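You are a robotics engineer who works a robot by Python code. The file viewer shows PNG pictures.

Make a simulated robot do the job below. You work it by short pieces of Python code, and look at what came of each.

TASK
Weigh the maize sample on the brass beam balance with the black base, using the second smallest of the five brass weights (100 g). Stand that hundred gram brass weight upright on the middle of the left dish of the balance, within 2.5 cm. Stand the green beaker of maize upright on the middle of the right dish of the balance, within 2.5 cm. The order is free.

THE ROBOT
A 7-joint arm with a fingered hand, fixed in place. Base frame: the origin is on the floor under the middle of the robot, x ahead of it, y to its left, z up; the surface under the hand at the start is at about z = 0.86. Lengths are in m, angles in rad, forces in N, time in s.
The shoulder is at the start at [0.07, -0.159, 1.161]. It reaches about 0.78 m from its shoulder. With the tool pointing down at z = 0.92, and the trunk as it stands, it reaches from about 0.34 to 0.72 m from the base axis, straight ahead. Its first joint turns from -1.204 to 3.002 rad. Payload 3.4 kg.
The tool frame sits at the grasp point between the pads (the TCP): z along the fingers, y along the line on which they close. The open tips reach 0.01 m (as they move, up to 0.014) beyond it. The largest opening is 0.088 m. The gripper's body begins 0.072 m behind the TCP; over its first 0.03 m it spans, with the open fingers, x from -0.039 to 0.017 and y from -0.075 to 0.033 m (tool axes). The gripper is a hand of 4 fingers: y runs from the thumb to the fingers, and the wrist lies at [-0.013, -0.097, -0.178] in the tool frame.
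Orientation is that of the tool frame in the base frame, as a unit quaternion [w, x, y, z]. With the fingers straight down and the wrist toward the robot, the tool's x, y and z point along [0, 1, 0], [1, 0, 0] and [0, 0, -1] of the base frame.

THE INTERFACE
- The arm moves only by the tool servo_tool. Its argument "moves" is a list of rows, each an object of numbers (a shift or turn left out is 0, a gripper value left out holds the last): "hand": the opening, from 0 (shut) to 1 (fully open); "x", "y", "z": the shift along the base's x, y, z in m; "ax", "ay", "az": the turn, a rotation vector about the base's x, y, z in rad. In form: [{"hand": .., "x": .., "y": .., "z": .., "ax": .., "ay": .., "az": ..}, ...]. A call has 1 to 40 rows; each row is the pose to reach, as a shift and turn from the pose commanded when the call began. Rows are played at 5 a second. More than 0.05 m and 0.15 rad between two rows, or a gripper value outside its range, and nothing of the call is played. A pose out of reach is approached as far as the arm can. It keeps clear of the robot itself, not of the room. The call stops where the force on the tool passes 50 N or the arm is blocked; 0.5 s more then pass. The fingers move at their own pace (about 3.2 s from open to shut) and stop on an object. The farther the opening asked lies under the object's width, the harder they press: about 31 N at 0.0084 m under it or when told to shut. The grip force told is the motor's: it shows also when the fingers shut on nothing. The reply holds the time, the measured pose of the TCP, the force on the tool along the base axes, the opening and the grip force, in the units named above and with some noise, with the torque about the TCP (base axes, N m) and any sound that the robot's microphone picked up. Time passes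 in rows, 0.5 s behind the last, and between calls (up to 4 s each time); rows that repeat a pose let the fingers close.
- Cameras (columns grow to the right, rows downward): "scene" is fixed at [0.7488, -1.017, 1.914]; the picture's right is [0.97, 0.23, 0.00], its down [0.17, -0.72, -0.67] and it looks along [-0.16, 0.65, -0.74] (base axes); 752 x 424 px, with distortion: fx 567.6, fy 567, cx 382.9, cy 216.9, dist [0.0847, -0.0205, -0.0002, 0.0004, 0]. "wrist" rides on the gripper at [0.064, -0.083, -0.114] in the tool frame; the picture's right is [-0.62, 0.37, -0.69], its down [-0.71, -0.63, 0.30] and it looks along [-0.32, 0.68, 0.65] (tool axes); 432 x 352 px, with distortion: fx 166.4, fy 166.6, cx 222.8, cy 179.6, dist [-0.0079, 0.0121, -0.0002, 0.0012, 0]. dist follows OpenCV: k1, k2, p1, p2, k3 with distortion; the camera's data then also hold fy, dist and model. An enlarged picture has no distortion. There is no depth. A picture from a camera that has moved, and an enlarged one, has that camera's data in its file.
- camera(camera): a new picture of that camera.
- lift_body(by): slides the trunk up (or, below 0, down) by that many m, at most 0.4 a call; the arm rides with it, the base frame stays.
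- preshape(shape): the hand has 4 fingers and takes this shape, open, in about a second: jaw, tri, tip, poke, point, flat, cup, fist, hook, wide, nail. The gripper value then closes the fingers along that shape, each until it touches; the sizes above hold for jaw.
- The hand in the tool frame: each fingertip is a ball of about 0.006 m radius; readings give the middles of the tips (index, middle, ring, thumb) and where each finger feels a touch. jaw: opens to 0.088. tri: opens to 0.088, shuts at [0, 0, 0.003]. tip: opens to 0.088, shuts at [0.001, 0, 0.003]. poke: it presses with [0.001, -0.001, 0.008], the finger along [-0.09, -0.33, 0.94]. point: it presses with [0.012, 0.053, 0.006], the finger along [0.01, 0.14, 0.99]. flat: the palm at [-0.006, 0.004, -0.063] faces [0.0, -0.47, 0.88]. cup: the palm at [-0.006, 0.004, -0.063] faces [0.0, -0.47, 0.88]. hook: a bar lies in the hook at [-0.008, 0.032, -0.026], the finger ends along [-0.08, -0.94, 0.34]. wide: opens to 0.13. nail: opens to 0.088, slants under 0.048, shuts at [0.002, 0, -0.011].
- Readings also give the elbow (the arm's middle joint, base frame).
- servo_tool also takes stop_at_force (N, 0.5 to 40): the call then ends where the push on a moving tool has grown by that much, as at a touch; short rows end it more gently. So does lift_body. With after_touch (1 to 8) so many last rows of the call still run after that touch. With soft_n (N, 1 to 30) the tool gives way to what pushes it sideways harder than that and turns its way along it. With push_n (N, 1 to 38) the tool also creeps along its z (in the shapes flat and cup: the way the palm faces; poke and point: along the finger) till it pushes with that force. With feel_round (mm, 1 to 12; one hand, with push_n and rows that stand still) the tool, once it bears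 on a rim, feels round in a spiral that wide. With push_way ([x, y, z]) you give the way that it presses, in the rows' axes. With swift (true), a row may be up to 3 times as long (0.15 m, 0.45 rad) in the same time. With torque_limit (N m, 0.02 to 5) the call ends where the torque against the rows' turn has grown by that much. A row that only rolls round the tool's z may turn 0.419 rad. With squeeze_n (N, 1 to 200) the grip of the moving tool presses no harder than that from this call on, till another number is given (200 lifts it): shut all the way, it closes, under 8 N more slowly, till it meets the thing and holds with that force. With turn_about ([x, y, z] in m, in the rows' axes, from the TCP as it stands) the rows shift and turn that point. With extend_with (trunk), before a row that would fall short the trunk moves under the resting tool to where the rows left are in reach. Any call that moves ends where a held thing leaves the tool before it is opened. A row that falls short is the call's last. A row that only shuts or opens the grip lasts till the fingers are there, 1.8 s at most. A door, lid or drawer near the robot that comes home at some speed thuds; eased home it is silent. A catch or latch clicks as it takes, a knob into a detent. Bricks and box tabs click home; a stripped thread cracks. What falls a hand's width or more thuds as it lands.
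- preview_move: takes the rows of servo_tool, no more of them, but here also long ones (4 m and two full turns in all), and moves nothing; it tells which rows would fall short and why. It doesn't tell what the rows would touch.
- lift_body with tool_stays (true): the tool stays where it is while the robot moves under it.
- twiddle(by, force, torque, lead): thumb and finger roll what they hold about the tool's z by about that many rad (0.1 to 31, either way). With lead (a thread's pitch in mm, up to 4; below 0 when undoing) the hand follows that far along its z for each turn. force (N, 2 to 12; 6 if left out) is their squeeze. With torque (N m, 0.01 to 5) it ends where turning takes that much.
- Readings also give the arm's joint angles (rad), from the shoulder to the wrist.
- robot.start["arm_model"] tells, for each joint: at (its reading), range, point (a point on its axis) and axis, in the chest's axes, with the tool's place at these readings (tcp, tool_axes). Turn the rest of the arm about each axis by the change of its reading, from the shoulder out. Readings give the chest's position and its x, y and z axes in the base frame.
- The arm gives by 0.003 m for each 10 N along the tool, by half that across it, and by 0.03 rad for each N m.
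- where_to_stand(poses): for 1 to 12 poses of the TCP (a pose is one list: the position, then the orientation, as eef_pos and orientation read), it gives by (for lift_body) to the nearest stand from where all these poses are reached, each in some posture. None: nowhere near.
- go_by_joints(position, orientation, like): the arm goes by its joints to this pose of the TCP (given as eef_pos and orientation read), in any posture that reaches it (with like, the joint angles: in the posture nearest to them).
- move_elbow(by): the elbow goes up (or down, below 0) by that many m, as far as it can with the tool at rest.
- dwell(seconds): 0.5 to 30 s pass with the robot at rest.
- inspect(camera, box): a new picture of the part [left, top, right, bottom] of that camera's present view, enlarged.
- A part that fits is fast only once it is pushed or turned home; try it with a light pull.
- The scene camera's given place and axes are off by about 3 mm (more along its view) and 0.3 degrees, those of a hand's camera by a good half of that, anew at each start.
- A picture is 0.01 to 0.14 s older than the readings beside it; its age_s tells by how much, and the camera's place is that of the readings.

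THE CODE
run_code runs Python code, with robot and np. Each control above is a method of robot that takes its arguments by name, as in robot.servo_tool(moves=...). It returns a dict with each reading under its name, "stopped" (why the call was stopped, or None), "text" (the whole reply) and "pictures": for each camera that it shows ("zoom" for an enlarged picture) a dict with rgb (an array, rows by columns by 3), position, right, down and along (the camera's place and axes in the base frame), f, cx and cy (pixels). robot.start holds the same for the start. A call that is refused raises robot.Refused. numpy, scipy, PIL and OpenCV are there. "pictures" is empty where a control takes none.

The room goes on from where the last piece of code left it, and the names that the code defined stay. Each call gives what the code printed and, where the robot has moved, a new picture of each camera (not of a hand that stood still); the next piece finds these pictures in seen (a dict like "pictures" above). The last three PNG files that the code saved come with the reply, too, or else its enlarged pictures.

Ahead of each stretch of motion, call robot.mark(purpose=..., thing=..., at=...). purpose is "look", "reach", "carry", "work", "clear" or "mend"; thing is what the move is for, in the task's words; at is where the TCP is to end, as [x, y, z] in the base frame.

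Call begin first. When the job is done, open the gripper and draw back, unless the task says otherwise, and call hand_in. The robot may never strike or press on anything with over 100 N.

Request:
begin()

```text
The code runs in /workdir/runs/start0.
time: 0.0
eef_pos: [0.5154, -0.1911, 1.1971]
orientation: [-0.001, 0.708, 0.706, 0.0]
ft_force: [0.3, -0.2, 0.1]
ft_torque: [0.0, -0.02, 0.0]
gripper_width: 0.0874
finger_force: 0.0
shape: jaw
fingertips: [[0.005, 0.0492, 0.0029], [-0.009, 0.05, 0.003], [-0.0234, 0.0501, -0.0005], [0.0002, -0.0499, 0.0012]]
joint angles: [2.96, 0.548, 0.335, 1.749, -0.89, -0.834, 0.522]
elbow: [0.1406, -0.2977, 1.3963]
trunk travel left (down, up): [-0.783, 0.057]
chest position: [0.0, -0.0014, 1.1609]
chest axes: [[1.0, 0.0, -0.0003], [0.0, 1.0, 0.0012], [0.0003, -0.0012, 1.0]]
at 0 s; pictures: scene, wrist
```

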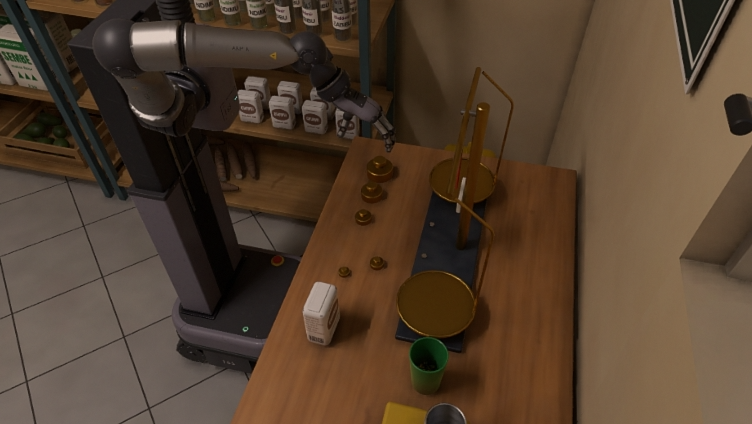

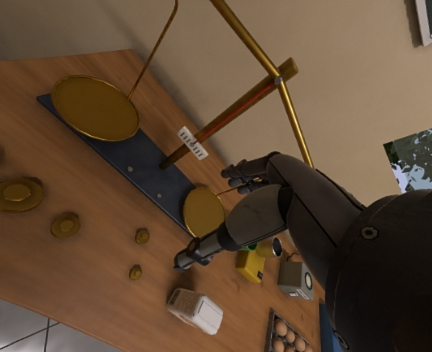

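```python
import json
from PIL import Image
s=robot.start
print(s.keys())
for k,v in s['pictures'].items():
    print(k,{a:b for a,b in v.items() if a!='rgb'})
print(s['arm_model'])
Z={}
def insp(name,cam,box):
    r=robot.inspect(camera=cam,box=box)
    p=r['pictures']['zoom']; Z[name]=p
    Image.fromarray(p['rgb']).save(name+'.png')
    print(name,p['rgb'].shape,{a:b for a,b in p.items() if a!='rgb'})
    return p
insp('a','scene',[320,140,420,290])
insp('b','scene',[380,190,520,424])
insp('c','scene',[400,55,540,260])
```

```text
dict_keys(['stopped', 'text', 'time', 'eef_pos', 'orientation', 'ft_force', 'ft_torque', 'gripper_width', 'finger_force', 'shape', 'fingertips', 'joint angles', 'elbow', 'trunk travel left (down, up)', 'chest position', 'chest axes', 'pictures', 'arm_model'])
scene {'position': array([ 0.7488, -1.017 ,  1.914 ]), 'right': array([0.9723, 0.2335, 0.    ]), 'down': array([ 0.1728, -0.7196, -0.6725]), 'along': array([-0.1571,  0.6539, -0.7401]), 'f': 567.6, 'cx': 382.9, 'cy': 216.9, 'fy': 567.0, 'dist': array([ 0.0847, -0.0205, -0.0002,  0.0004,  0.    ]), 'model': 'radial', 'age_s': 0.082}
wrist {'position': array([ 0.4327, -0.1265,  1.3113]), 'right': array([ 0.3695, -0.6212,  0.691 ]), 'down': array([-0.6296, -0.7144, -0.3055]), 'along': array([ 0.6834, -0.3222, -0.6551]), 'f': 166.4, 'cx': 222.8, 'cy': 179.6, 'fy': 166.6, 'dist': array([-0.0079,  0.0121, -0.0002,  0.0012,  0.    ]), 'model': 'radial', 'age_s': 0.042}
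{'at': [2.9599, 0.54786, 0.33528, 1.74882, -0.88959, -0.83339, 0.52133], 'range': [[-1.15192, 2.96706], [-0.40143, 2.56563], [-2.56563, 2.56563], [0.03491, 2.51327], [-2.86234, 2.86234], [-2.00713, 2.00713], [-3.00197, 3.00197]], 'point': [[0.0696, -0.0907, 0.0004], [0.0696, -0.1574, 0.0005], [0.0825, -0.201, 0.071], [0.1401, -0.2947, 0.2355], [0.2351, -0.2735, 0.245], [0.4174, -0.2002, 0.215], [0.4505, -0.2003, 0.1711]], 'axis': [[0.0, -1.0, 0.0012], [0.9836, -0.0002, -0.1803], [0.1539, -0.5199, 0.8403], [-0.2349, 0.8068, 0.5422], [0.9173, 0.3685, -0.1508], [0.3976, -0.8669, 0.3007], [0.602, -0.0009, -0.7985]], 'slides': [False, False, False, False, False, False, False], 'tcp': [0.5143, -0.1878, 0.0372], 'tool_axes': [[0.0001, 1.0, -0.001], [1.0, -0.0001, 0.0002], [0.0002, -0.001, -1.0]]}
a (421, 752, 3) {'position': array([ 0.7488, -1.017 ,  1.914 ]), 'right': array([0.9723, 0.2335, 0.    ]), 'down': array([ 0.1728, -0.7196, -0.6725]), 'along': array([-0.1571,  0.6539, -0.7401]), 'f': 1592.6, 'cx': 412.0, 'cy': 215.5, 'age_s': 0.082}
b (421, 752, 3) {'position': array([ 0.7488, -1.017 ,  1.914 ]), 'right': array([0.9723, 0.2335, 0.    ]), 'down': array([ 0.1728, -0.7196, -0.6725]), 'along': array([-0.1571,  0.6539, -0.7401]), 'f': 1028.6, 'cx': 255.0, 'cy': 48.7, 'age_s': 0.082}
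c (421, 752, 3) {'position': array([ 0.7488, -1.017 ,  1.914 ]), 'right': array([0.9723, 0.2335, 0.    ]), 'down': array([ 0.1728, -0.7196, -0.6725]), 'along': array([-0.1571,  0.6539, -0.7401]), 'f': 1169.7, 'cx': 197.7, 'cy': 331.6, 'age_s': 0.082}
at 0 s; pictures: a.png, b.png, c.png
```

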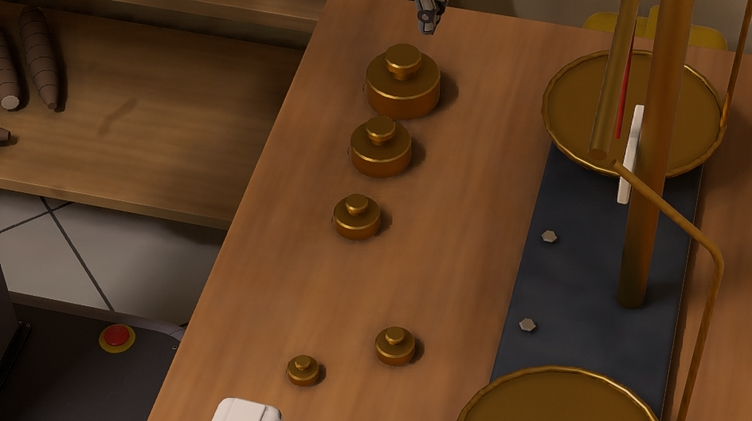

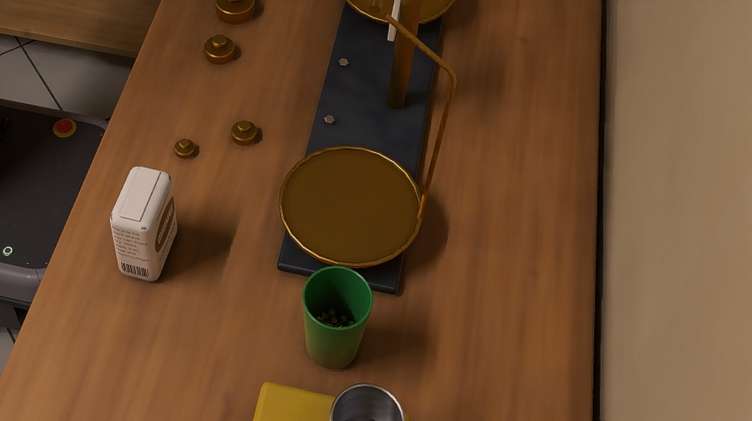

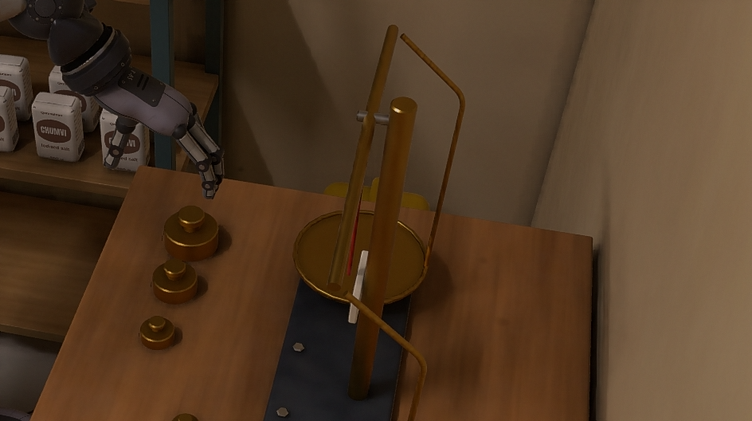

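```python
insp('w1','wrist',[0,150,180,310])
insp('w2','wrist',[20,40,220,200])
insp('w3','wrist',[150,150,330,330])
```

```text
w1 (349, 432, 3) {'position': array([ 0.4327, -0.1265,  1.3113]), 'right': array([ 0.3695, -0.6212,  0.691 ]), 'down': array([-0.6296, -0.7144, -0.3055]), 'along': array([ 0.6834, -0.3222, -0.6551]), 'f': 363.5, 'cx': 481.8, 'cy': 64.5, 'age_s': 0.042}
w2 (349, 432, 3) {'position': array([ 0.4327, -0.1265,  1.3113]), 'right': array([ 0.3695, -0.6212,  0.691 ]), 'down': array([-0.6296, -0.7144, -0.3055]), 'along': array([ 0.6834, -0.3222, -0.6551]), 'f': 363.1, 'cx': 438.1, 'cy': 304.3, 'age_s': 0.042}
w3 (349, 432, 3) {'position': array([ 0.4327, -0.1265,  1.3113]), 'right': array([ 0.3695, -0.6212,  0.691 ]), 'down': array([-0.6296, -0.7144, -0.3055]), 'along': array([ 0.6834, -0.3222, -0.6551]), 'f': 323.8, 'cx': 182.8, 'cy': 57.5, 'age_s': 0.042}
at 0 s; pictures: w1.png, w2.png, w3.png
```

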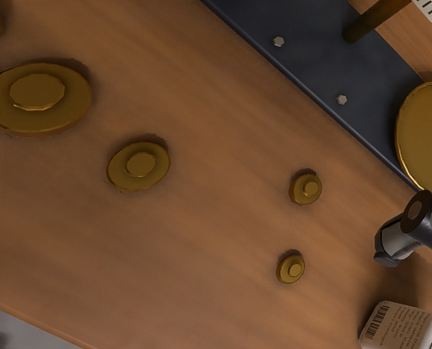

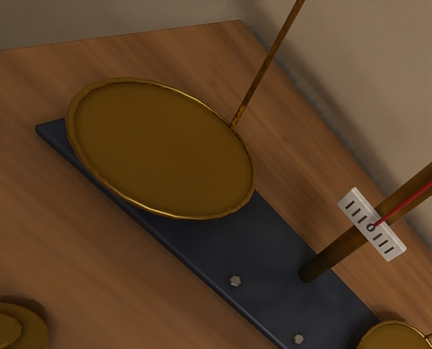

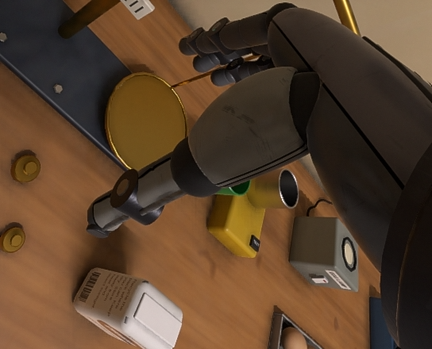

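```python
insp('s1','scene',[320,235,410,290])
insp('s2','scene',[385,330,475,400])
insp('s3','scene',[380,262,500,345])
```

```text
s1 (421, 752, 3) {'position': array([ 0.7488, -1.017 ,  1.914 ]), 'right': array([0.9723, 0.2335, 0.    ]), 'down': array([ 0.1728, -0.7196, -0.6725]), 'along': array([-0.1571,  0.6539, -0.7401]), 'f': 4339.5, 'cx': 512.4, 'cy': -138.2, 'age_s': 0.082}
s2 (421, 752, 3) {'position': array([ 0.7488, -1.017 ,  1.914 ]), 'right': array([0.9723, 0.2335, 0.    ]), 'down': array([ 0.1728, -0.7196, -0.6725]), 'along': array([-0.1571,  0.6539, -0.7401]), 'f': 3451.2, 'cx': 91.3, 'cy': -684.9, 'age_s': 0.082}
s3 (421, 752, 3) {'position': array([ 0.7488, -1.017 ,  1.914 ]), 'right': array([0.9723, 0.2335, 0.    ]), 'down': array([ 0.1728, -0.7196, -0.6725]), 'along': array([-0.1571,  0.6539, -0.7401]), 'f': 2884.4, 'cx': 87.0, 'cy': -228.4, 'age_s': 0.082}
at 0 s; pictures: s1.png, s2.png, s3.png
```

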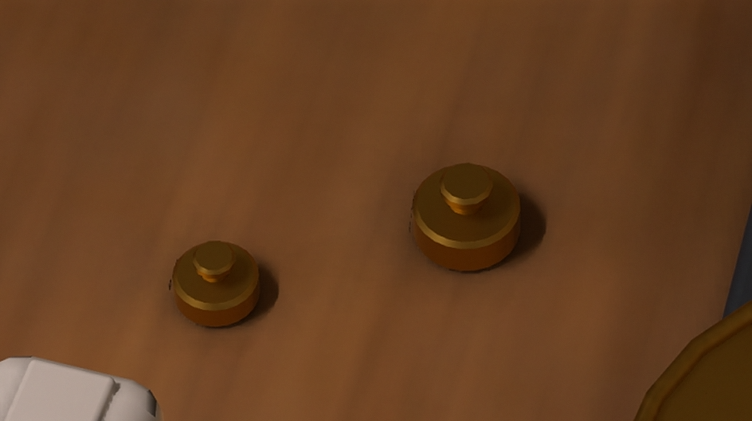

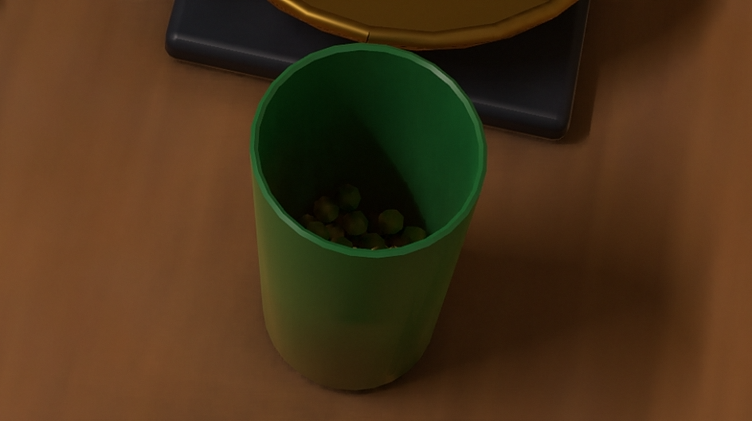

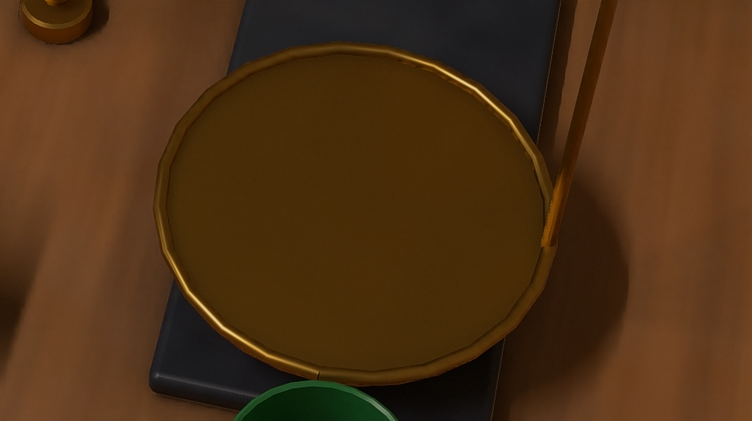

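```python
import cv2
from scipy.spatial.transform import Rotation as Rot
from scipy.optimize import least_squares
def ray(p,u,v):
    if 'dist' in p:
        K=np.array([[p['f'],0,p['cx']],[0,p['fy'],p['cy']],[0,0,1]])
        x,y=cv2.undistortPoints(np.array([[[u,v]]],float),K,np.array(p['dist'],float))[0,0]
    else:
        x,y=(u-p['cx'])/p['f'],(v-p['cy'])/p['f']
    d=p['along']+x*p['right']+y*p['down']
    return np.array(p['position']),d/np.linalg.norm(d)
def proj(p,P):
    P=np.atleast_2d(P)-p['position']
    z=P@p['along'];x=P@p['right']/z;y=P@p['down']/z
    if 'dist' in p:
        k1,k2,p1,p2,k3=p['dist'];r2=x*x+y*y
        c=1+k1*r2+k2*r2*r2+k3*r2**3
        x,y=x*c+2*p1*x*y+p2*(r2+2*x*x),y*c+p1*(r2+2*y*y)+2*p2*x*y
        return np.c_[p['cx']+p['f']*x,p['cy']+p['fy']*y]
    return np.c_[p['cx']+p['f']*x,p['cy']+p['f']*y]
def onz(p,u,v,z):
    o,d=ray(p,u,v);return o+d*(z-o[2])/d[2]
def tri(*obs):
    A=np.zeros((3,3));b=np.zeros(3);rs=[ray(*o) for o in obs]
    for o,d in rs:
        M=np.eye(3)-np.outer(d,d);A+=M;b+=M@o
    P=np.linalg.solve(A,b)
    return P.round(4),[round(float(np.linalg.norm(np.cross(P-o,d))),4) for o,d in rs]
S0=s['pictures']['scene'];W0=s['pictures']['wrist']
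print('100g knob',tri((Z['s1'],466,182),(Z['w1'],312,187)))
print('50g knob',tri((Z['s1'],214,256),(Z['w1'],295.5,270)))
print('200g knob',tri((Z['a'],357,201),(Z['w1'],141,164)))
print('500g knob',tri((Z['a'],380,125),(Z['w1'],37,91)))
print('bolt1',tri((Z['a'],549,235),(Z['w1'],279,41.5)))
print('bolt2',tri((Z['a'],527.5,324),(Z['w1'],342.5,100)))
print('post top',tri((Z['c'],404,103),(W0,292,66)))
print('pivot',tri((Z['c'],359,116),(W0,277,81)))
print('left hanger bottom',tri((Z['c'],427,270),(Z['w2'],233,127)))
print('right hanger bottom',tri((Z['s3'],549,243),(Z['w3'],174,86)))
insp('s4','scene',[420,145,510,215])
insp('s5','scene',[440,60,540,160])
insp('s6','scene',[430,170,520,260])
```

```text
100g knob (array([ 0.5488, -0.2353,  0.8837]), [0.0022, 0.0022])
50g knob (array([ 0.4814, -0.2764,  0.8785]), [0.0019, 0.0019])
200g knob (array([ 0.4817, -0.1073,  0.8911]), [0.001, 0.001])
500g knob (array([ 0.4814, -0.0239,  0.9046]), [0.0009, 0.0009])
bolt1 (array([ 0.6506, -0.0974,  0.88  ]), [0.0005, 0.0005])
bolt2 (array([ 0.6508, -0.197 ,  0.8784]), [0.0008, 0.0008])
post top (array([ 0.7281, -0.1465,  1.2763]), [0.003, 0.003])
pivot (array([ 0.6901, -0.1477,  1.2579]), [0.0016, 0.0016])
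left hanger bottom (array([0.7849, 0.0426, 0.9048]), [0.0025, 0.0025])
right hanger bottom (array([ 0.7827, -0.3378,  0.9109]), [0.0028, 0.0028])
s4 (421, 752, 3) {'position': array([ 0.7488, -1.017 ,  1.914 ]), 'right': array([0.9723, 0.2335, 0.    ]), 'down': array([ 0.1728, -0.7196, -0.6725]), 'along': array([-0.1571,  0.6539, -0.7401]), 'f': 3411.0, 'cx': -115.6, 'cy': 431.7, 'age_s': 0.082}
s5 (421, 752, 3) {'position': array([ 0.7488, -1.017 ,  1.914 ]), 'right': array([0.9723, 0.2335, 0.    ]), 'down': array([ 0.1728, -0.7196, -0.6725]), 'along': array([-0.1571,  0.6539, -0.7401]), 'f': 2402.5, 'cx': -74.0, 'cy': 659.9, 'age_s': 0.082}
s6 (421, 752, 3) {'position': array([ 0.7488, -1.017 ,  1.914 ]), 'right': array([0.9723, 0.2335, 0.    ]), 'down': array([ 0.1728, -0.7196, -0.6725]), 'along': array([-0.1571,  0.6539, -0.7401]), 'f': 2652.3, 'cx': -52.7, 'cy': 219.0, 'age_s': 0.082}
at 0 s; pictures: s4.png, s5.png, s6.png
```

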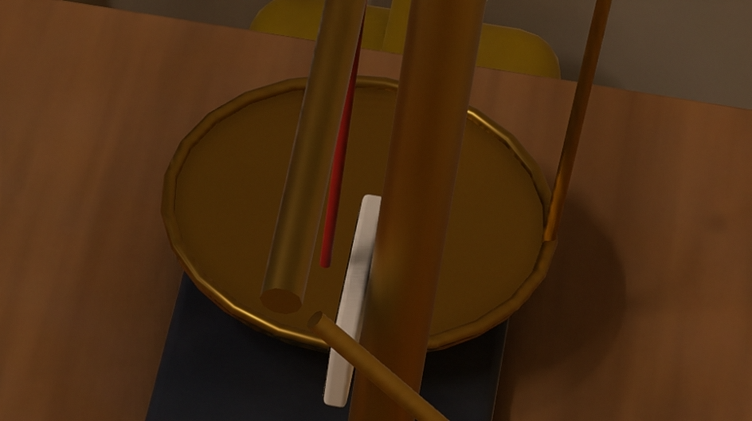

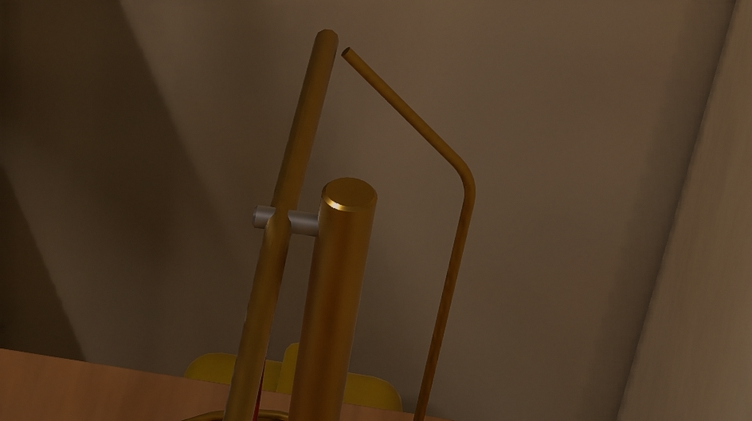

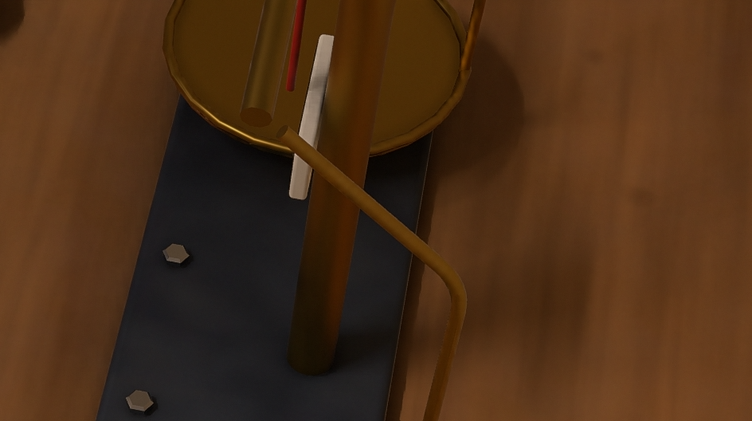

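```python
def fitc(obs,z=None,x0=None):
    # obs: list of (pic,[(u,v)..]); horizontal circle
    def res(q):
        zz=q[3] if z is None else z
        r=[]
        for p,pts in obs:
            for u,v in pts:
                P=onz(p,u,v,zz); r.append(np.hypot(P[0]-q[0],P[1]-q[1])-q[2])
        return r
    z0=z or 0.9
    P=np.array([onz(obs[0][0],u,v,z0) for u,v in obs[0][1]]).mean(0)
    q0=[P[0],P[1],0.03]+([z0] if z is None else [])
    o=least_squares(res,q0)
    return o.x.round(4),np.abs(o.fun).max().round(4)
Ls=[(163,210),(172,160),(205,115),(255,88),(300,78),(375,77),(490,120),(535,165),(556,250),(530,300),(480,338),(435,351),(320,349),(250,325),(200,285),(172,245)]
Lw=[(66,120),(75,97),(100,81),(125,77),(165,84),(205,103),(245,140),(256,175),(250,200),(225,216),(190,220),(150,213),(110,191),(80,160)]
print('left',fitc([(Z['s4'],Ls),(Z['w2'],Lw)]))
Rs=[(154,205),(162,160),(200,98),(260,58),(345,42),(430,57),(500,100),(540,155),(555,250),(530,310),(480,355),(400,383),(320,382),(240,350),(185,295),(160,245)]
Rw=[(106,125),(110,98),(125,77),(143,72),(165,81),(182,103),(187,125),(113,152),(128,168)]
print('right',fitc([(Z['s3'],Rs),(Z['w3'],Rw)]))
for z in (0.895,0.90,0.905,0.91):
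    print(z,fitc([(Z['s4'],Ls)],z),fitc([(Z['s3'],Rs)],z),fitc([(Z['w2'],Lw)],z))
Br=[(251,150),(262,103),(300,60),(362,42),(420,55),(468,95),(487,155),(473,205),(435,243),(378,257),(315,243),(270,202)]
Bb=[(265,325),(275,352),(300,377),(350,391),(395,380),(420,358),(431,338)]
print('beaker base',fitc([(Z['s2'],Bb)],0.86))
for z in (0.95,0.96,0.97,0.98,0.99): print(z,fitc([(Z['s2'],Br)],z))
Wb=[(414,238),(425,255),(445,267),(468,271),(492,265),(510,251),(519,233)]
Wt=[(412,208),(420,183),(440,168),(468,163),(495,170),(514,186),(521,207),(512,230),(490,245),(465,249),(438,243),(419,228)]
print('w base',fitc([(Z['s1'],Wb)],0.86))
for z in (0.87,0.872,0.875,0.878): print(z,fitc([(Z['s1'],Wt)],z))
for z in (0.88,0.883,0.886,0.89): print(z,onz(Z['s1'],466,182,z))
```

```text
left (array([0.7017, 0.0427, 0.0841, 0.9079]), np.float64(0.0021))
right (array([ 0.7008, -0.3368,  0.0838,  0.9057]), np.float64(0.0035))
0.895 (array([0.7007, 0.0559, 0.0856]), np.float64(0.0019)) (array([ 0.6997, -0.3299,  0.085 ]), np.float64(0.0011)) (array([0.7107, 0.0485, 0.0863]), np.float64(0.0018))
0.9 (array([0.7009, 0.0506, 0.0851]), np.float64(0.0019)) (array([ 0.6999, -0.3332,  0.0846]), np.float64(0.0011)) (array([0.7074, 0.0464, 0.0852]), np.float64(0.0018))
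0.905 (array([0.7011, 0.0454, 0.0847]), np.float64(0.0019)) (array([ 0.7002, -0.3366,  0.0842]), np.float64(0.0011)) (array([0.7041, 0.0443, 0.0842]), np.float64(0.0017))
0.91 (array([0.7014, 0.0401, 0.0843]), np.float64(0.0018)) (array([ 0.7004, -0.34  ,  0.0838]), np.float64(0.0011)) (array([0.7007, 0.0422, 0.0832]), np.float64(0.0017))
beaker base (array([ 0.7093, -0.4936,  0.0281]), np.float64(0.0003))
0.95 (array([ 0.7092, -0.4837,  0.0366]), np.float64(0.0005))
0.96 (array([ 0.7096, -0.4892,  0.0363]), np.float64(0.0005))
0.97 (array([ 0.71  , -0.4947,  0.0359]), np.float64(0.0005))
0.98 (array([ 0.7104, -0.5003,  0.0355]), np.float64(0.0005))
0.99 (array([ 0.7108, -0.5058,  0.0351]), np.float64(0.0005))
w base (array([ 0.5465, -0.2356,  0.0162]), np.float64(0.0002))
0.87 (array([ 0.5465, -0.2349,  0.0165]), np.float64(0.0002))
0.872 (array([ 0.5469, -0.2364,  0.0165]), np.float64(0.0002))
0.875 (array([ 0.5474, -0.2386,  0.0164]), np.float64(0.0002))
0.878 (array([ 0.548 , -0.2409,  0.0164]), np.float64(0.0002))
0.88 [ 0.54618792 -0.23362509  0.88      ]
0.883 [ 0.54677577 -0.23589794  0.883     ]
0.886 [ 0.54736362 -0.23817079  0.886     ]
0.89 [ 0.54814742 -0.24120125  0.89      ]
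at 0 s; pictures: none, as the robot has not moved
```

```python
insp('s7','scene',[280,275,370,350])
insp('s8','scene',[370,360,490,424])
insp('w4','wrist',[155,270,235,345])
```

```text
s7 (421, 752, 3) {'position': array([ 0.7488, -1.017 ,  1.914 ]), 'right': array([0.9723, 0.2335, 0.    ]), 'down': array([ 0.1728, -0.7196, -0.6725]), 'along': array([-0.1571,  0.6539, -0.7401]), 'f': 3195.5, 'cx': 700.8, 'cy': -326.3, 'age_s': 0.082}
s8 (421, 752, 3) {'position': array([ 0.7488, -1.017 ,  1.914 ]), 'right': array([0.9723, 0.2335, 0.    ]), 'down': array([ 0.1728, -0.7196, -0.6725]), 'along': array([-0.1571,  0.6539, -0.7401]), 'f': 3584.9, 'cx': 81.1, 'cy': -886.4, 'age_s': 0.082}
w4 (349, 432, 3) {'position': array([ 0.4327, -0.1265,  1.3113]), 'right': array([ 0.3695, -0.6212,  0.691 ]), 'down': array([-0.6296, -0.7144, -0.3055]), 'along': array([ 0.6834, -0.3222, -0.6551]), 'f': 784.2, 'cx': 347.6, 'cy': -426.4, 'age_s': 0.042}
at 0 s; pictures: s7.png, s8.png, w4.png
```

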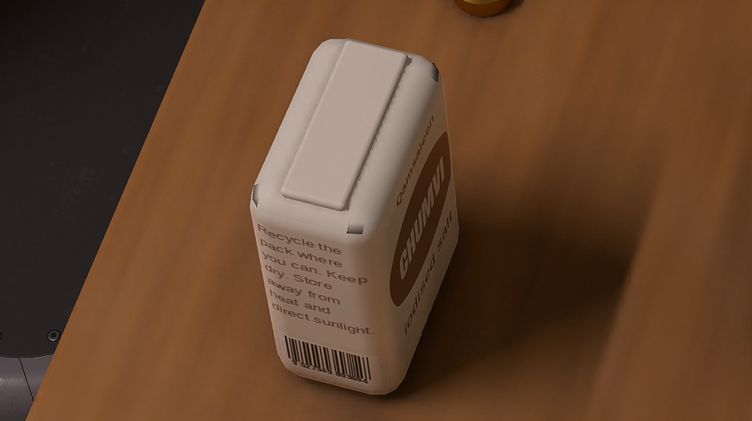

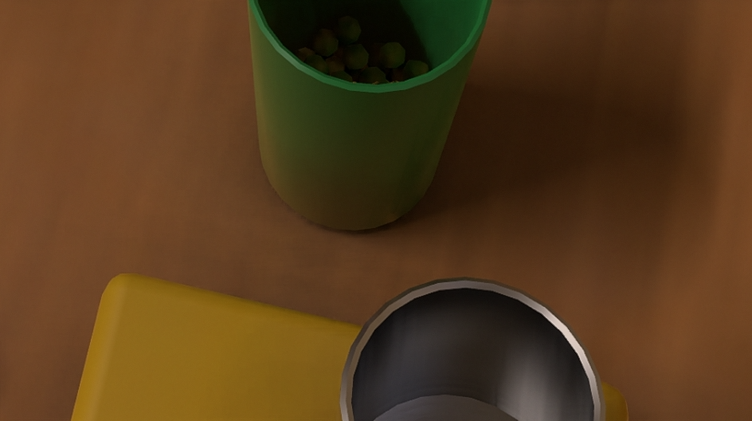

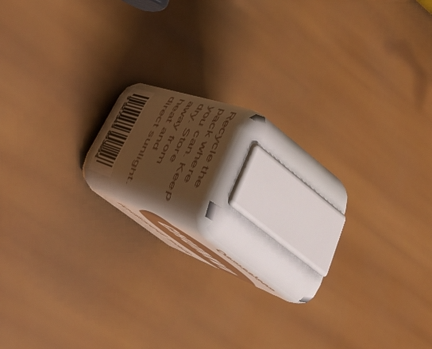

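```python
insp('s9','scene',[270,25,420,160])
insp('w5','wrist',[220,220,320,305])
insp('s10','scene',[80,0,420,170])
```

```text
s9 (421, 752, 3) {'position': array([ 0.7488, -1.017 ,  1.914 ]), 'right': array([0.9723, 0.2335, 0.    ]), 'down': array([ 0.1728, -0.7196, -0.6725]), 'along': array([-0.1571,  0.6539, -0.7401]), 'f': 1787.6, 'cx': 494.7, 'cy': 599.2, 'age_s': 0.082}
w5 (349, 432, 3) {'position': array([ 0.4327, -0.1265,  1.3113]), 'right': array([ 0.3695, -0.6212,  0.691 ]), 'down': array([-0.6296, -0.7144, -0.3055]), 'along': array([ 0.6834, -0.3222, -0.6551]), 'f': 683.9, 'cx': 22.4, 'cy': -165.8, 'age_s': 0.042}
s10 (421, 752, 3) {'position': array([ 0.7488, -1.017 ,  1.914 ]), 'right': array([0.9723, 0.2335, 0.    ]), 'down': array([ 0.1728, -0.7196, -0.6725]), 'along': array([-0.1571,  0.6539, -0.7401]), 'f': 1279.8, 'cx': 668.4, 'cy': 484.3, 'age_s': 0.082}
at 0 s; pictures: s9.png, w5.png, s10.png
```

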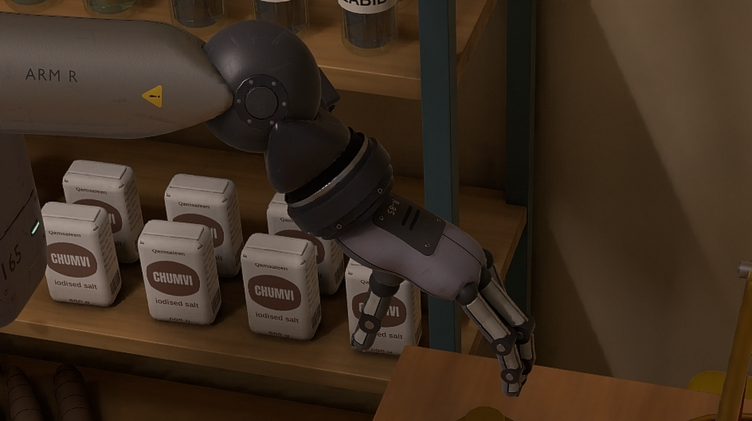

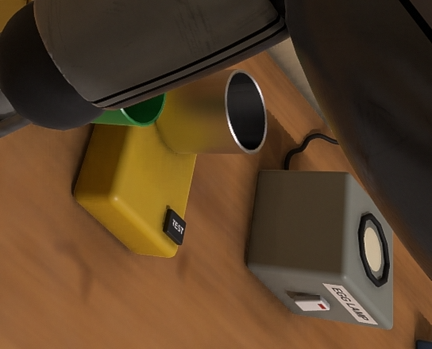

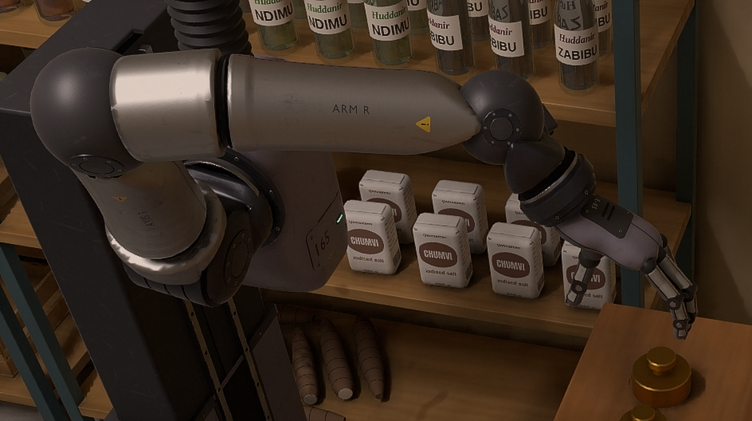

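```python
print('salt',tri((Z['s7'],347,40),(Z['w4'],229,203)),tri((Z['s7'],407,54),(Z['w4'],256,142)),tri((Z['s7'],345,208),(Z['w4'],346,215)),tri((Z['s7'],282,194),(Z['w4'],325,277)))
Cs=[(341,400),(350,350),(380,308),(420,285),(465,277),(520,290),(570,330),(598,380),(603,415)]
Cw=[(237,70),(226,88),(226,115),(235,142),(251,153),(265,140),(266,110),(255,82)]
print('steel cup',fitc([(Z['s8'],Cs),(Z['w5'],Cw)]))
print('beaker rim',fitc([(Z['s2'],Br),(Z['w5'],[(164,98),(161,113),(150,124),(137,125),(123,113)])]))
print('yellow corner',onz(Z['s8'],120,276,0.90),onz(Z['w5'],73,192,0.86))
def Rtool(yaw,pitch,roll=0):
    # z heading yaw (deg), pitched down; thumb on the left, index on top
    a,p=np.radians([yaw,pitch])
    z=np.array([np.cos(a)*np.cos(p),np.sin(a)*np.cos(p),-np.sin(p)])
    y=np.array([np.sin(a),-np.cos(a),0]);x=np.cross(y,z)
    return Rot.from_matrix(np.c_[x,y,z])*Rot.from_euler('x',roll,degrees=True)
def Q(R):
    q=R.as_quat();return [q[3],q[0],q[1],q[2]]
def RQ(q): return Rot.from_quat([q[1],q[2],q[3],q[0]])
SH=np.array([0.07,-0.159,1.161]);WR=np.array([-0.013,-0.097,-0.178])
for pitch in (20,30,35,40,45,50):
  for yaw in (-10,0,10,20):
    R=Rtool(yaw,pitch);P=np.array([0.7095,-0.4936,0.94]);w=P+R.apply(WR)
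    print(pitch,yaw,w.round(3),np.linalg.norm(w-SH).round(3),np.linalg.norm((w-SH)[:2]).round(3),robot.where_to_stand(poses=[list(P)+Q(R)])['text'])
for P in ([0.701,0.043,0.91],[0.5465,-0.2356,0.87]):
  for yaw in (45,70,90,105):
    R=Rtool(yaw,90);w=P+R.apply(WR)
    print(P,yaw,w.round(3),np.linalg.norm(w-SH).round(3),robot.where_to_stand(poses=[list(P)+Q(R)])['text'])
```

```text
salt (array([ 0.4709, -0.3924,  0.9791]), [0.0023, 0.0023]) (array([ 0.4939, -0.3933,  0.9796]), [0.0026, 0.0026]) (array([ 0.4919, -0.4596,  0.9787]), [0.0025, 0.0025]) (array([ 0.4686, -0.4591,  0.9781]), [0.0022, 0.0022])
steel cup (array([ 0.7603, -0.6157,  0.0342,  0.9802]), np.float64(0.0028))
beaker rim (array([ 0.7107, -0.4917,  0.0355,  0.9652]), np.float64(0.0026))
yellow corner [ 0.65300514 -0.56923677  0.9       ] [ 0.65802168 -0.56486785  0.86      ]
20 -10 [ 0.557 -0.368  0.989] 0.558 0.53 by: -0.1
20 0 [ 0.538 -0.397  0.989] 0.552 0.525 by: -0.1
20 10 [ 0.524 -0.428  0.989] 0.555 0.527 by: -0.1
20 20 [ 0.515 -0.461  0.989] 0.565 0.538 by: -0.1
30 -10 [ 0.568 -0.37   1.018] 0.56 0.541 by: -0.1
30 0 [ 0.549 -0.397  1.018] 0.553 0.535 by: -0.1
30 10 [ 0.534 -0.426  1.018] 0.555 0.536 by: -0.1
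30 20 [ 0.525 -0.457  1.018] 0.563 0.544 by: None
35 -10 [ 0.575 -0.371  1.031] 0.563 0.548 by: None
35 0 [ 0.556 -0.397  1.031] 0.556 0.541 by: -0.1
35 10 [ 0.542 -0.425  1.031] 0.557 0.541 by: -0.1
35 20 [ 0.532 -0.455  1.031] 0.564 0.549 by: None
40 -10 [ 0.584 -0.373  1.044] 0.569 0.557 by: None
40 0 [ 0.565 -0.397  1.044] 0.561 0.549 by: None
40 10 [ 0.55  -0.423  1.044] 0.56 0.548 by: None
40 20 [ 0.54  -0.452  1.044] 0.566 0.554 by: None
45 -10 [ 0.593 -0.375  1.057] 0.576 0.566 by: None
45 0 [ 0.574 -0.397  1.057] 0.567 0.558 by: None
45 10 [ 0.56  -0.422  1.057] 0.565 0.556 by: None
45 20 [ 0.549 -0.449  1.057] 0.57 0.56 by: None
50 -10 [ 0.604 -0.376  1.068] 0.584 0.576 by: None
50 0 [ 0.585 -0.397  1.068] 0.575 0.567 by: None
50 10 [ 0.57  -0.42   1.068] 0.572 0.564 by: None
50 20 [ 0.559 -0.445  1.068] 0.574 0.567 by: None
[0.701, 0.043, 0.91] 45 [0.623 0.102 1.088] 0.616 by: None
[0.701, 0.043, 0.91] 70 [0.605 0.064 1.088] 0.585 by: None
[0.701, 0.043, 0.91] 90 [0.604 0.03  1.088] 0.571 by: None
[0.701, 0.043, 0.91] 105 [0.611 0.005 1.088] 0.57 by: None
[0.5465, -0.2356, 0.87] 45 [ 0.469 -0.176  1.048] 0.415 by: 0.0
[0.5465, -0.2356, 0.87] 70 [ 0.451 -0.215  1.048] 0.401 by: 0.0
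[0.5465, -0.2356, 0.87] 90 [ 0.449 -0.249  1.048] 0.406 by: 0.0
[0.5465, -0.2356, 0.87] 105 [ 0.456 -0.273  1.048] 0.418 by: 0.0
at 0 s; pictures: scene, wrist
```

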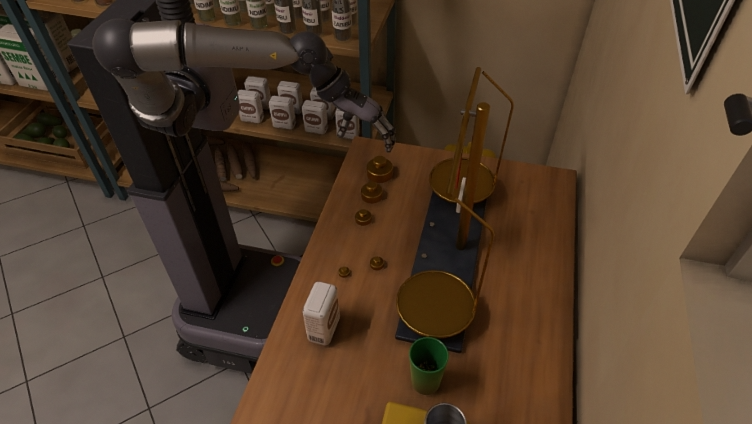

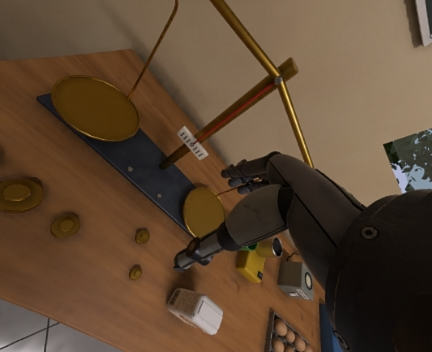

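```python
from scipy.interpolate import PchipInterpolator
cur={'p':np.array(s['eef_pos']),'R':RQ(s['orientation']),'h':1.0}
def mkrows(wps,step=0.03,astep=0.11,ease=True,nmin=2,frm=None):
    """wps: list of (pos,R or None,hand or None); smooth path from the commanded pose"""
    c=frm or cur
    P=[c['p']];A=[np.zeros(3)];H=[c['h']]
    for p,R,h in wps:
        P.append(np.array(p,float));A.append(A[-1] if R is None else (R*c['R'].inv()).as_rotvec());H.append(H[-1] if h is None else h)
    P=np.array(P);A=np.array(A);H=np.array(H)
    d=np.maximum(np.maximum(np.linalg.norm(np.diff(P,axis=0),axis=1)/step,np.linalg.norm(np.diff(A,axis=0),axis=1)/astep),1e-3)
    t=np.r_[0,np.cumsum(d)]
    f=PchipInterpolator(t,np.c_[P-P[0],A,H])
    n=max(nmin,int(np.ceil(t[-1]*(1.2 if ease else 1))))
    while True:
        u=np.arange(n+1)/n
        if ease: u=0.45*u+0.55*(3*u*u-2*u**3)
        X=f(u*t[-1])
        dp=np.linalg.norm(np.diff(X[:,:3],axis=0),axis=1).max()
        Rr=Rot.from_rotvec(X[:,3:6]);da=(Rr[1:]*Rr[:-1].inv()).magnitude().max()
        if dp<0.048 and da<0.145: break
        n+=1
    return [dict(x=float(r[0]),y=float(r[1]),z=float(r[2]),ax=float(r[3]),ay=float(r[4]),az=float(r[5]),hand=float(np.clip(r[6],0,1))) for r in X[1:]]
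def go(wps,step=0.03,astep=0.11,ease=True,nmin=2,**kw):
    rows=mkrows(wps,step,astep,ease,nmin)
    r=robot.servo_tool(moves=rows,**kw)
    L=rows[-1]
    if r['stopped']:
        cur['p']=np.array(r['eef_pos']);cur['R']=RQ(r['orientation'])
    else:
        cur['p']=cur['p']+[L['x'],L['y'],L['z']];cur['R']=Rot.from_rotvec([L['ax'],L['ay'],L['az']])*cur['R']
    cur['h']=L['hand']
    print(len(rows),'rows');print(r['text']);print('cmd',cur['p'].round(4),'rot err',(RQ(r['orientation'])*cur['R'].inv()).as_rotvec().round(4))
    return r
Rb=Rtool(0,35);Pb=np.array([0.7095,-0.493,0.944]);zb=Rb.apply([0,0,1])
pre=Pb-0.09*zb
wps=[([0.575,-0.38,1.11],Rot.from_rotvec(0.62*(Rb*cur['R'].inv()).as_rotvec())*cur['R'],None),(pre,Rb,None)]
rows=mkrows(wps);print(len(rows));print(robot.preview_move(moves=rows))
rows=mkrows(wps+[(Pb+0.004*zb,None,None)]);print(len(rows));print(robot.preview_move(moves=rows)['text'])
rows=mkrows(wps+[(Pb,None,None),(Pb+[0,0,0.07],None,None),([0.7,-0.337,1.014],None,None),([0.7,-0.337,0.96],None,None)],step=0.04,ease=False);print(len(rows));print(robot.preview_move(moves=rows)['text'])
```

```text
20
{'stopped': None, 'text': 'every row is in reach\nfingertips at the last pose, as now bent (base frame): [[0.64, -0.54, 0.999], [0.632, -0.541, 0.987], [0.622, -0.542, 0.977], [0.636, -0.441, 0.995]]', 'every row is in reach': '', 'fingertips at the last pose, as now bent (base frame)': [[0.64, -0.54, 0.999], [0.632, -0.541, 0.987], [0.622, -0.542, 0.977], [0.636, -0.441, 0.995]], 'pictures': {}}
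25
every row is in reach
fingertips at the last pose, as now bent (base frame): [[0.717, -0.54, 0.945], [0.709, -0.541, 0.933], [0.699, -0.542, 0.923], [0.713, -0.441, 0.941]]
31
every row is in reach
fingertips at the last pose, as now bent (base frame): [[0.704, -0.384, 0.963], [0.697, -0.385, 0.951], [0.686, -0.386, 0.942], [0.7, -0.285, 0.96]]
at 0 s; pictures: scene, wrist
```

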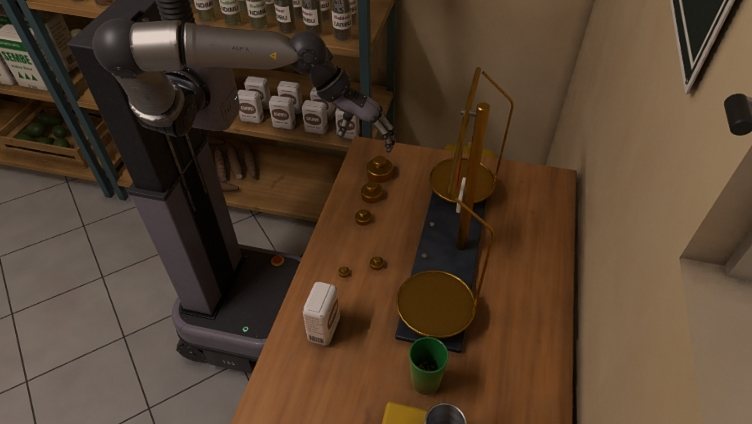

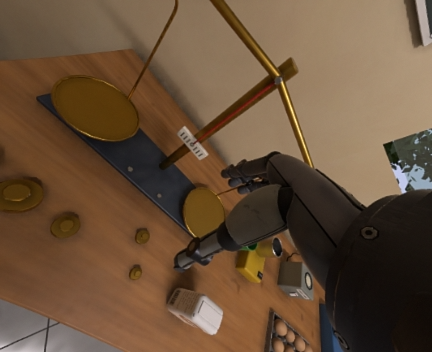

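```python
robot.mark(purpose="reach",thing="green beaker of maize",at=Pb.tolist())
r=go(wps)
```

```text
20 rows
time: 5.3
eef_pos: [0.6352, -0.4924, 0.9961]
orientation: [0.001, 0.887, 0.001, 0.462]
ft_force: [0.3, 0.2, -0.3]
ft_torque: [0.01, 0.01, 0.03]
gripper_width: 0.088
finger_force: 0.0
shape: jaw
fingertips: [[0.005, 0.0492, 0.0029], [-0.009, 0.05, 0.003], [-0.0234, 0.0501, -0.0005], [0.0002, -0.0499, 0.0012]]
joint angles: [2.046, 1.065, 0.616, 1.37, -2.559, -0.763, 2.916]
elbow: [0.2161, -0.3971, 1.2074]
joints allow a turn about the tool's z of: [1.571, -0.175]
trunk travel left (down, up): [-0.783, 0.057]
chest position: [0.0007, -0.001, 1.1605]
chest axes: [[1.0, 0.0, -0.0006], [0.0, 1.0, 0.0018], [0.0006, -0.0018, 1.0]]
cmd [ 0.6358 -0.493   0.9956] rot err [-0.0027 -0.0005  0.0009]
at 5 s; pictures: scene, wrist
```

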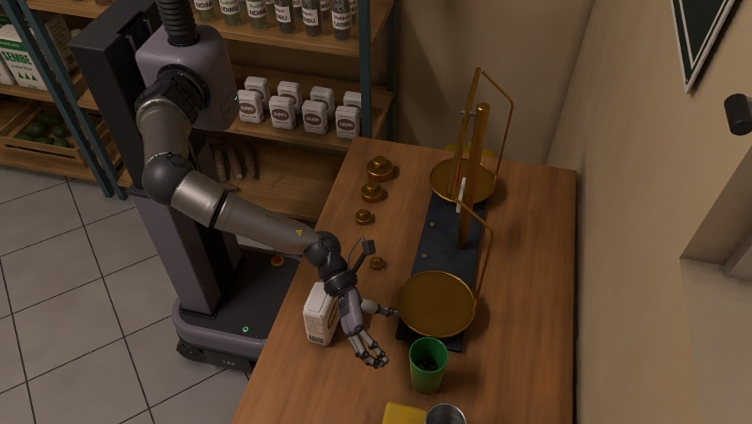

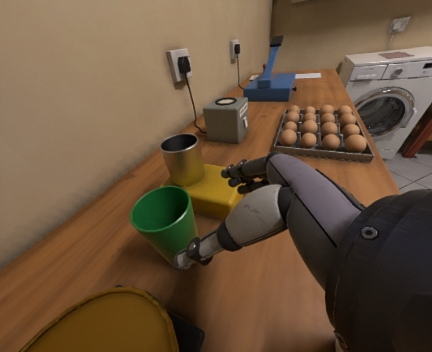

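```python
def circ(c,r,z,n=72):
    t=np.linspace(0,2*np.pi,n);return np.c_[c[0]+r*np.cos(t),c[1]+r*np.sin(t),np.full(n,z)]
def over(name,p,sets,sc=2):
    im=cv2.resize(p['rgb'],None,fx=sc,fy=sc,interpolation=cv2.INTER_CUBIC).copy()
    for P in sets:
        for u,v in proj(p,P):
            cv2.circle(im,(int(round((u+.5)*sc-.5)),int(round((v+.5)*sc-.5))),1,(255,0,255),-1)
    Image.fromarray(im).save(name+'.png')
p=insp('w6','wrist',[115,175,225,275])
over('w6',p,[circ((0.7097,-0.4935),0.036,0.968),circ((0.7095,-0.4935),0.028,0.86)])
p=insp('s11','scene',[330,285,460,400])
tips=np.array(r['eef_pos'])+RQ(r['orientation']).apply(r['fingertips'])
over('s11',p,[tips])
print(robot.camera(camera='wrist')['text'])
```

```text
w6 (349, 432, 3) {'position': array([ 0.5802, -0.4072,  1.1133]), 'right': array([-0.9239, -0.3677, -0.1062]), 'down': array([-0.1624,  0.6279, -0.7612]), 'along': array([ 0.3466, -0.686 , -0.6397]), 'f': 580.8, 'cx': 400.8, 'cy': 16.0, 'age_s': 0.043}
s11 (421, 752, 3) {'position': array([ 0.7488, -1.017 ,  1.914 ]), 'right': array([0.9723, 0.2335, 0.    ]), 'down': array([ 0.1728, -0.7196, -0.6725]), 'along': array([-0.1571,  0.6539, -0.7401]), 'f': 2098.4, 'cx': 331.4, 'cy': -251.4, 'age_s': 0.116}
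taken
at 5 s; pictures: w6.png, s11.png
```

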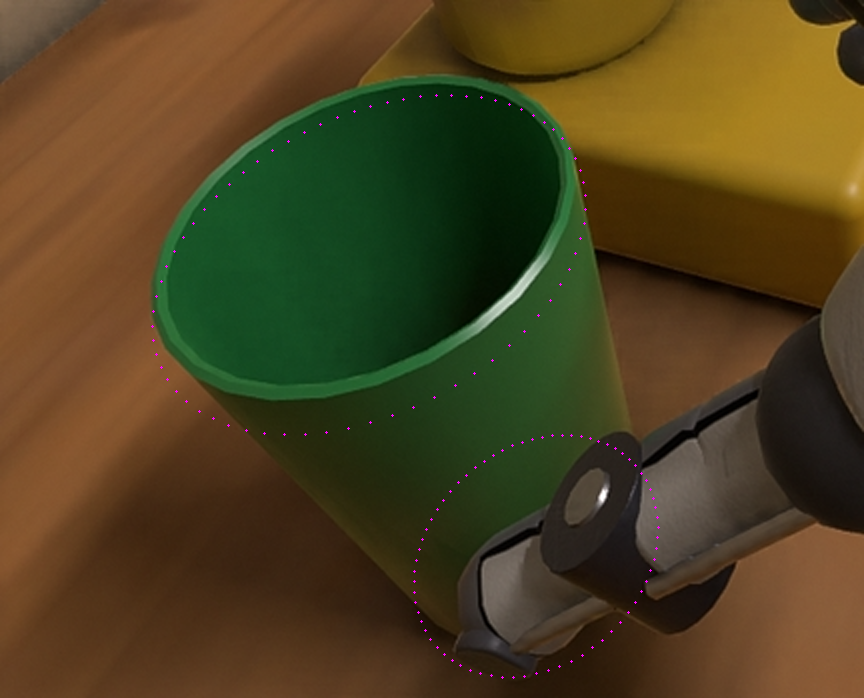

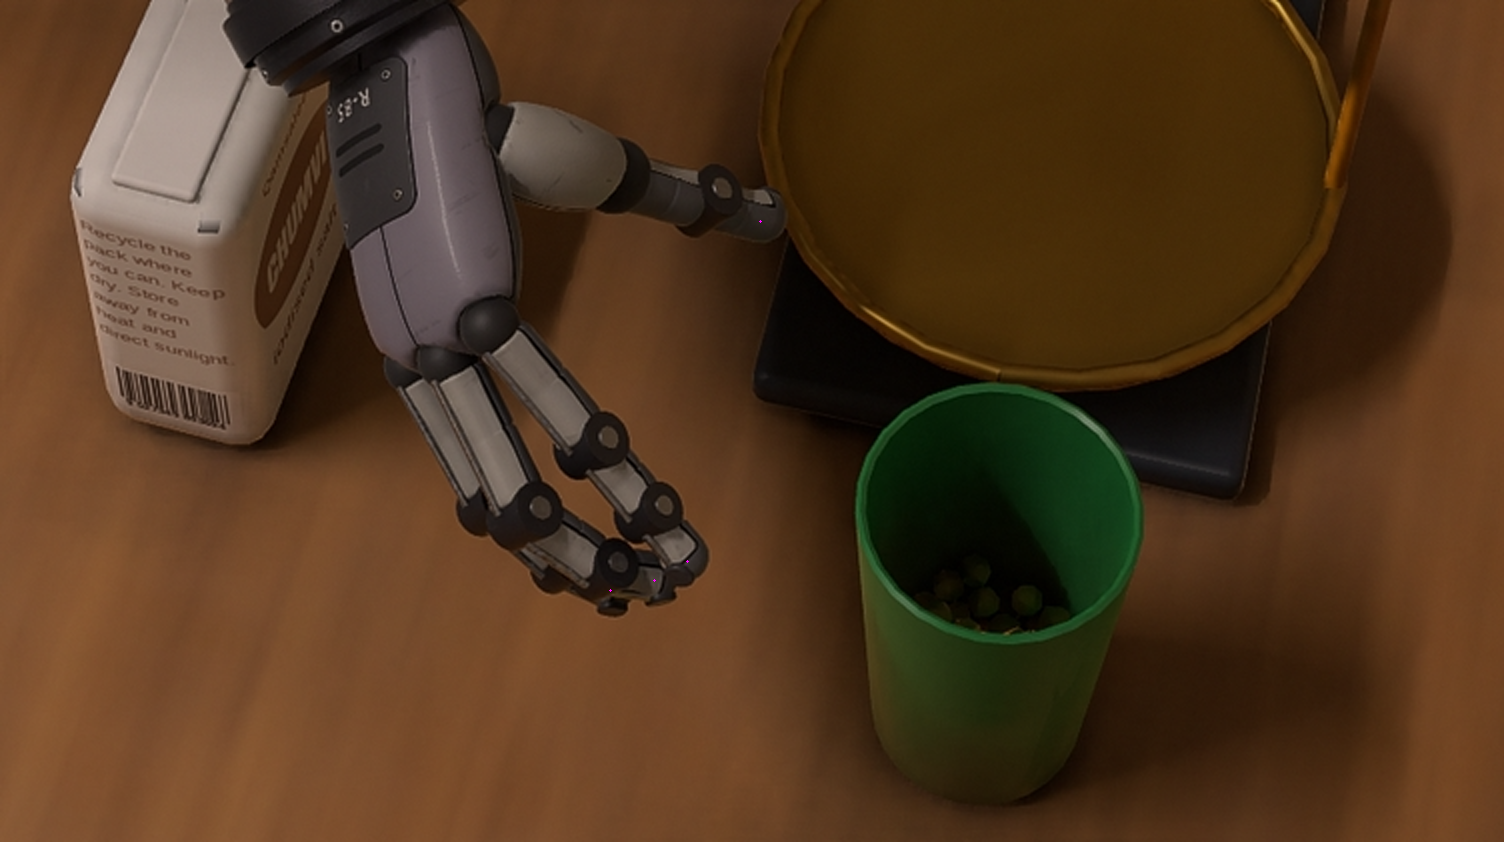

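```python
Bw=[((u+.5)/2-.5,(v+.5)/2-.5) for u,v in [(153,295),(163,240),(195,188),(250,137),(320,100),(380,81),(440,74),(500,83),(550,115),(574,165),(570,220),(545,270),(500,322),(440,358),(380,385),(290,400),(220,390),(170,350)]]
print(fitc([(Z['s2'],Br),(Z['w6'],Bw)]))
for z in (0.962,0.965,0.968,0.971,0.974): print(z,fitc([(Z['w6'],Bw)],z),fitc([(Z['s2'],Br)],z))
p=insp('w7','wrist',[0,250,220,352])
over('w7',p,[circ((0.7005,-0.337),0.084,0.906)])
```

```text
(array([ 0.7105, -0.4957,  0.0356,  0.9721]), np.float64(0.0011))
0.962 (array([ 0.7201, -0.5018,  0.0379]), np.float64(0.001)) (array([ 0.7097, -0.4903,  0.0362]), np.float64(0.0005))
0.965 (array([ 0.7173, -0.5   ,  0.0372]), np.float64(0.001)) (array([ 0.7098, -0.492 ,  0.0361]), np.float64(0.0005))
0.968 (array([ 0.7145, -0.4981,  0.0364]), np.float64(0.0009)) (array([ 0.7099, -0.4936,  0.036 ]), np.float64(0.0005))
0.971 (array([ 0.7118, -0.4962,  0.0357]), np.float64(0.0009)) (array([ 0.71  , -0.4953,  0.0358]), np.float64(0.0005))
0.974 (array([ 0.709 , -0.4943,  0.0349]), np.float64(0.0009)) (array([ 0.7102, -0.4969,  0.0357]), np.float64(0.0005))
w7 (349, 432, 3) {'position': array([ 0.5802, -0.4072,  1.1133]), 'right': array([-0.9239, -0.3677, -0.1062]), 'down': array([-0.1624,  0.6279, -0.7612]), 'along': array([ 0.3466, -0.686 , -0.6397]), 'f': 334.5, 'cx': 437.6, 'cy': -9.5, 'age_s': 0.043}
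at 5 s; pictures: w7.png
```

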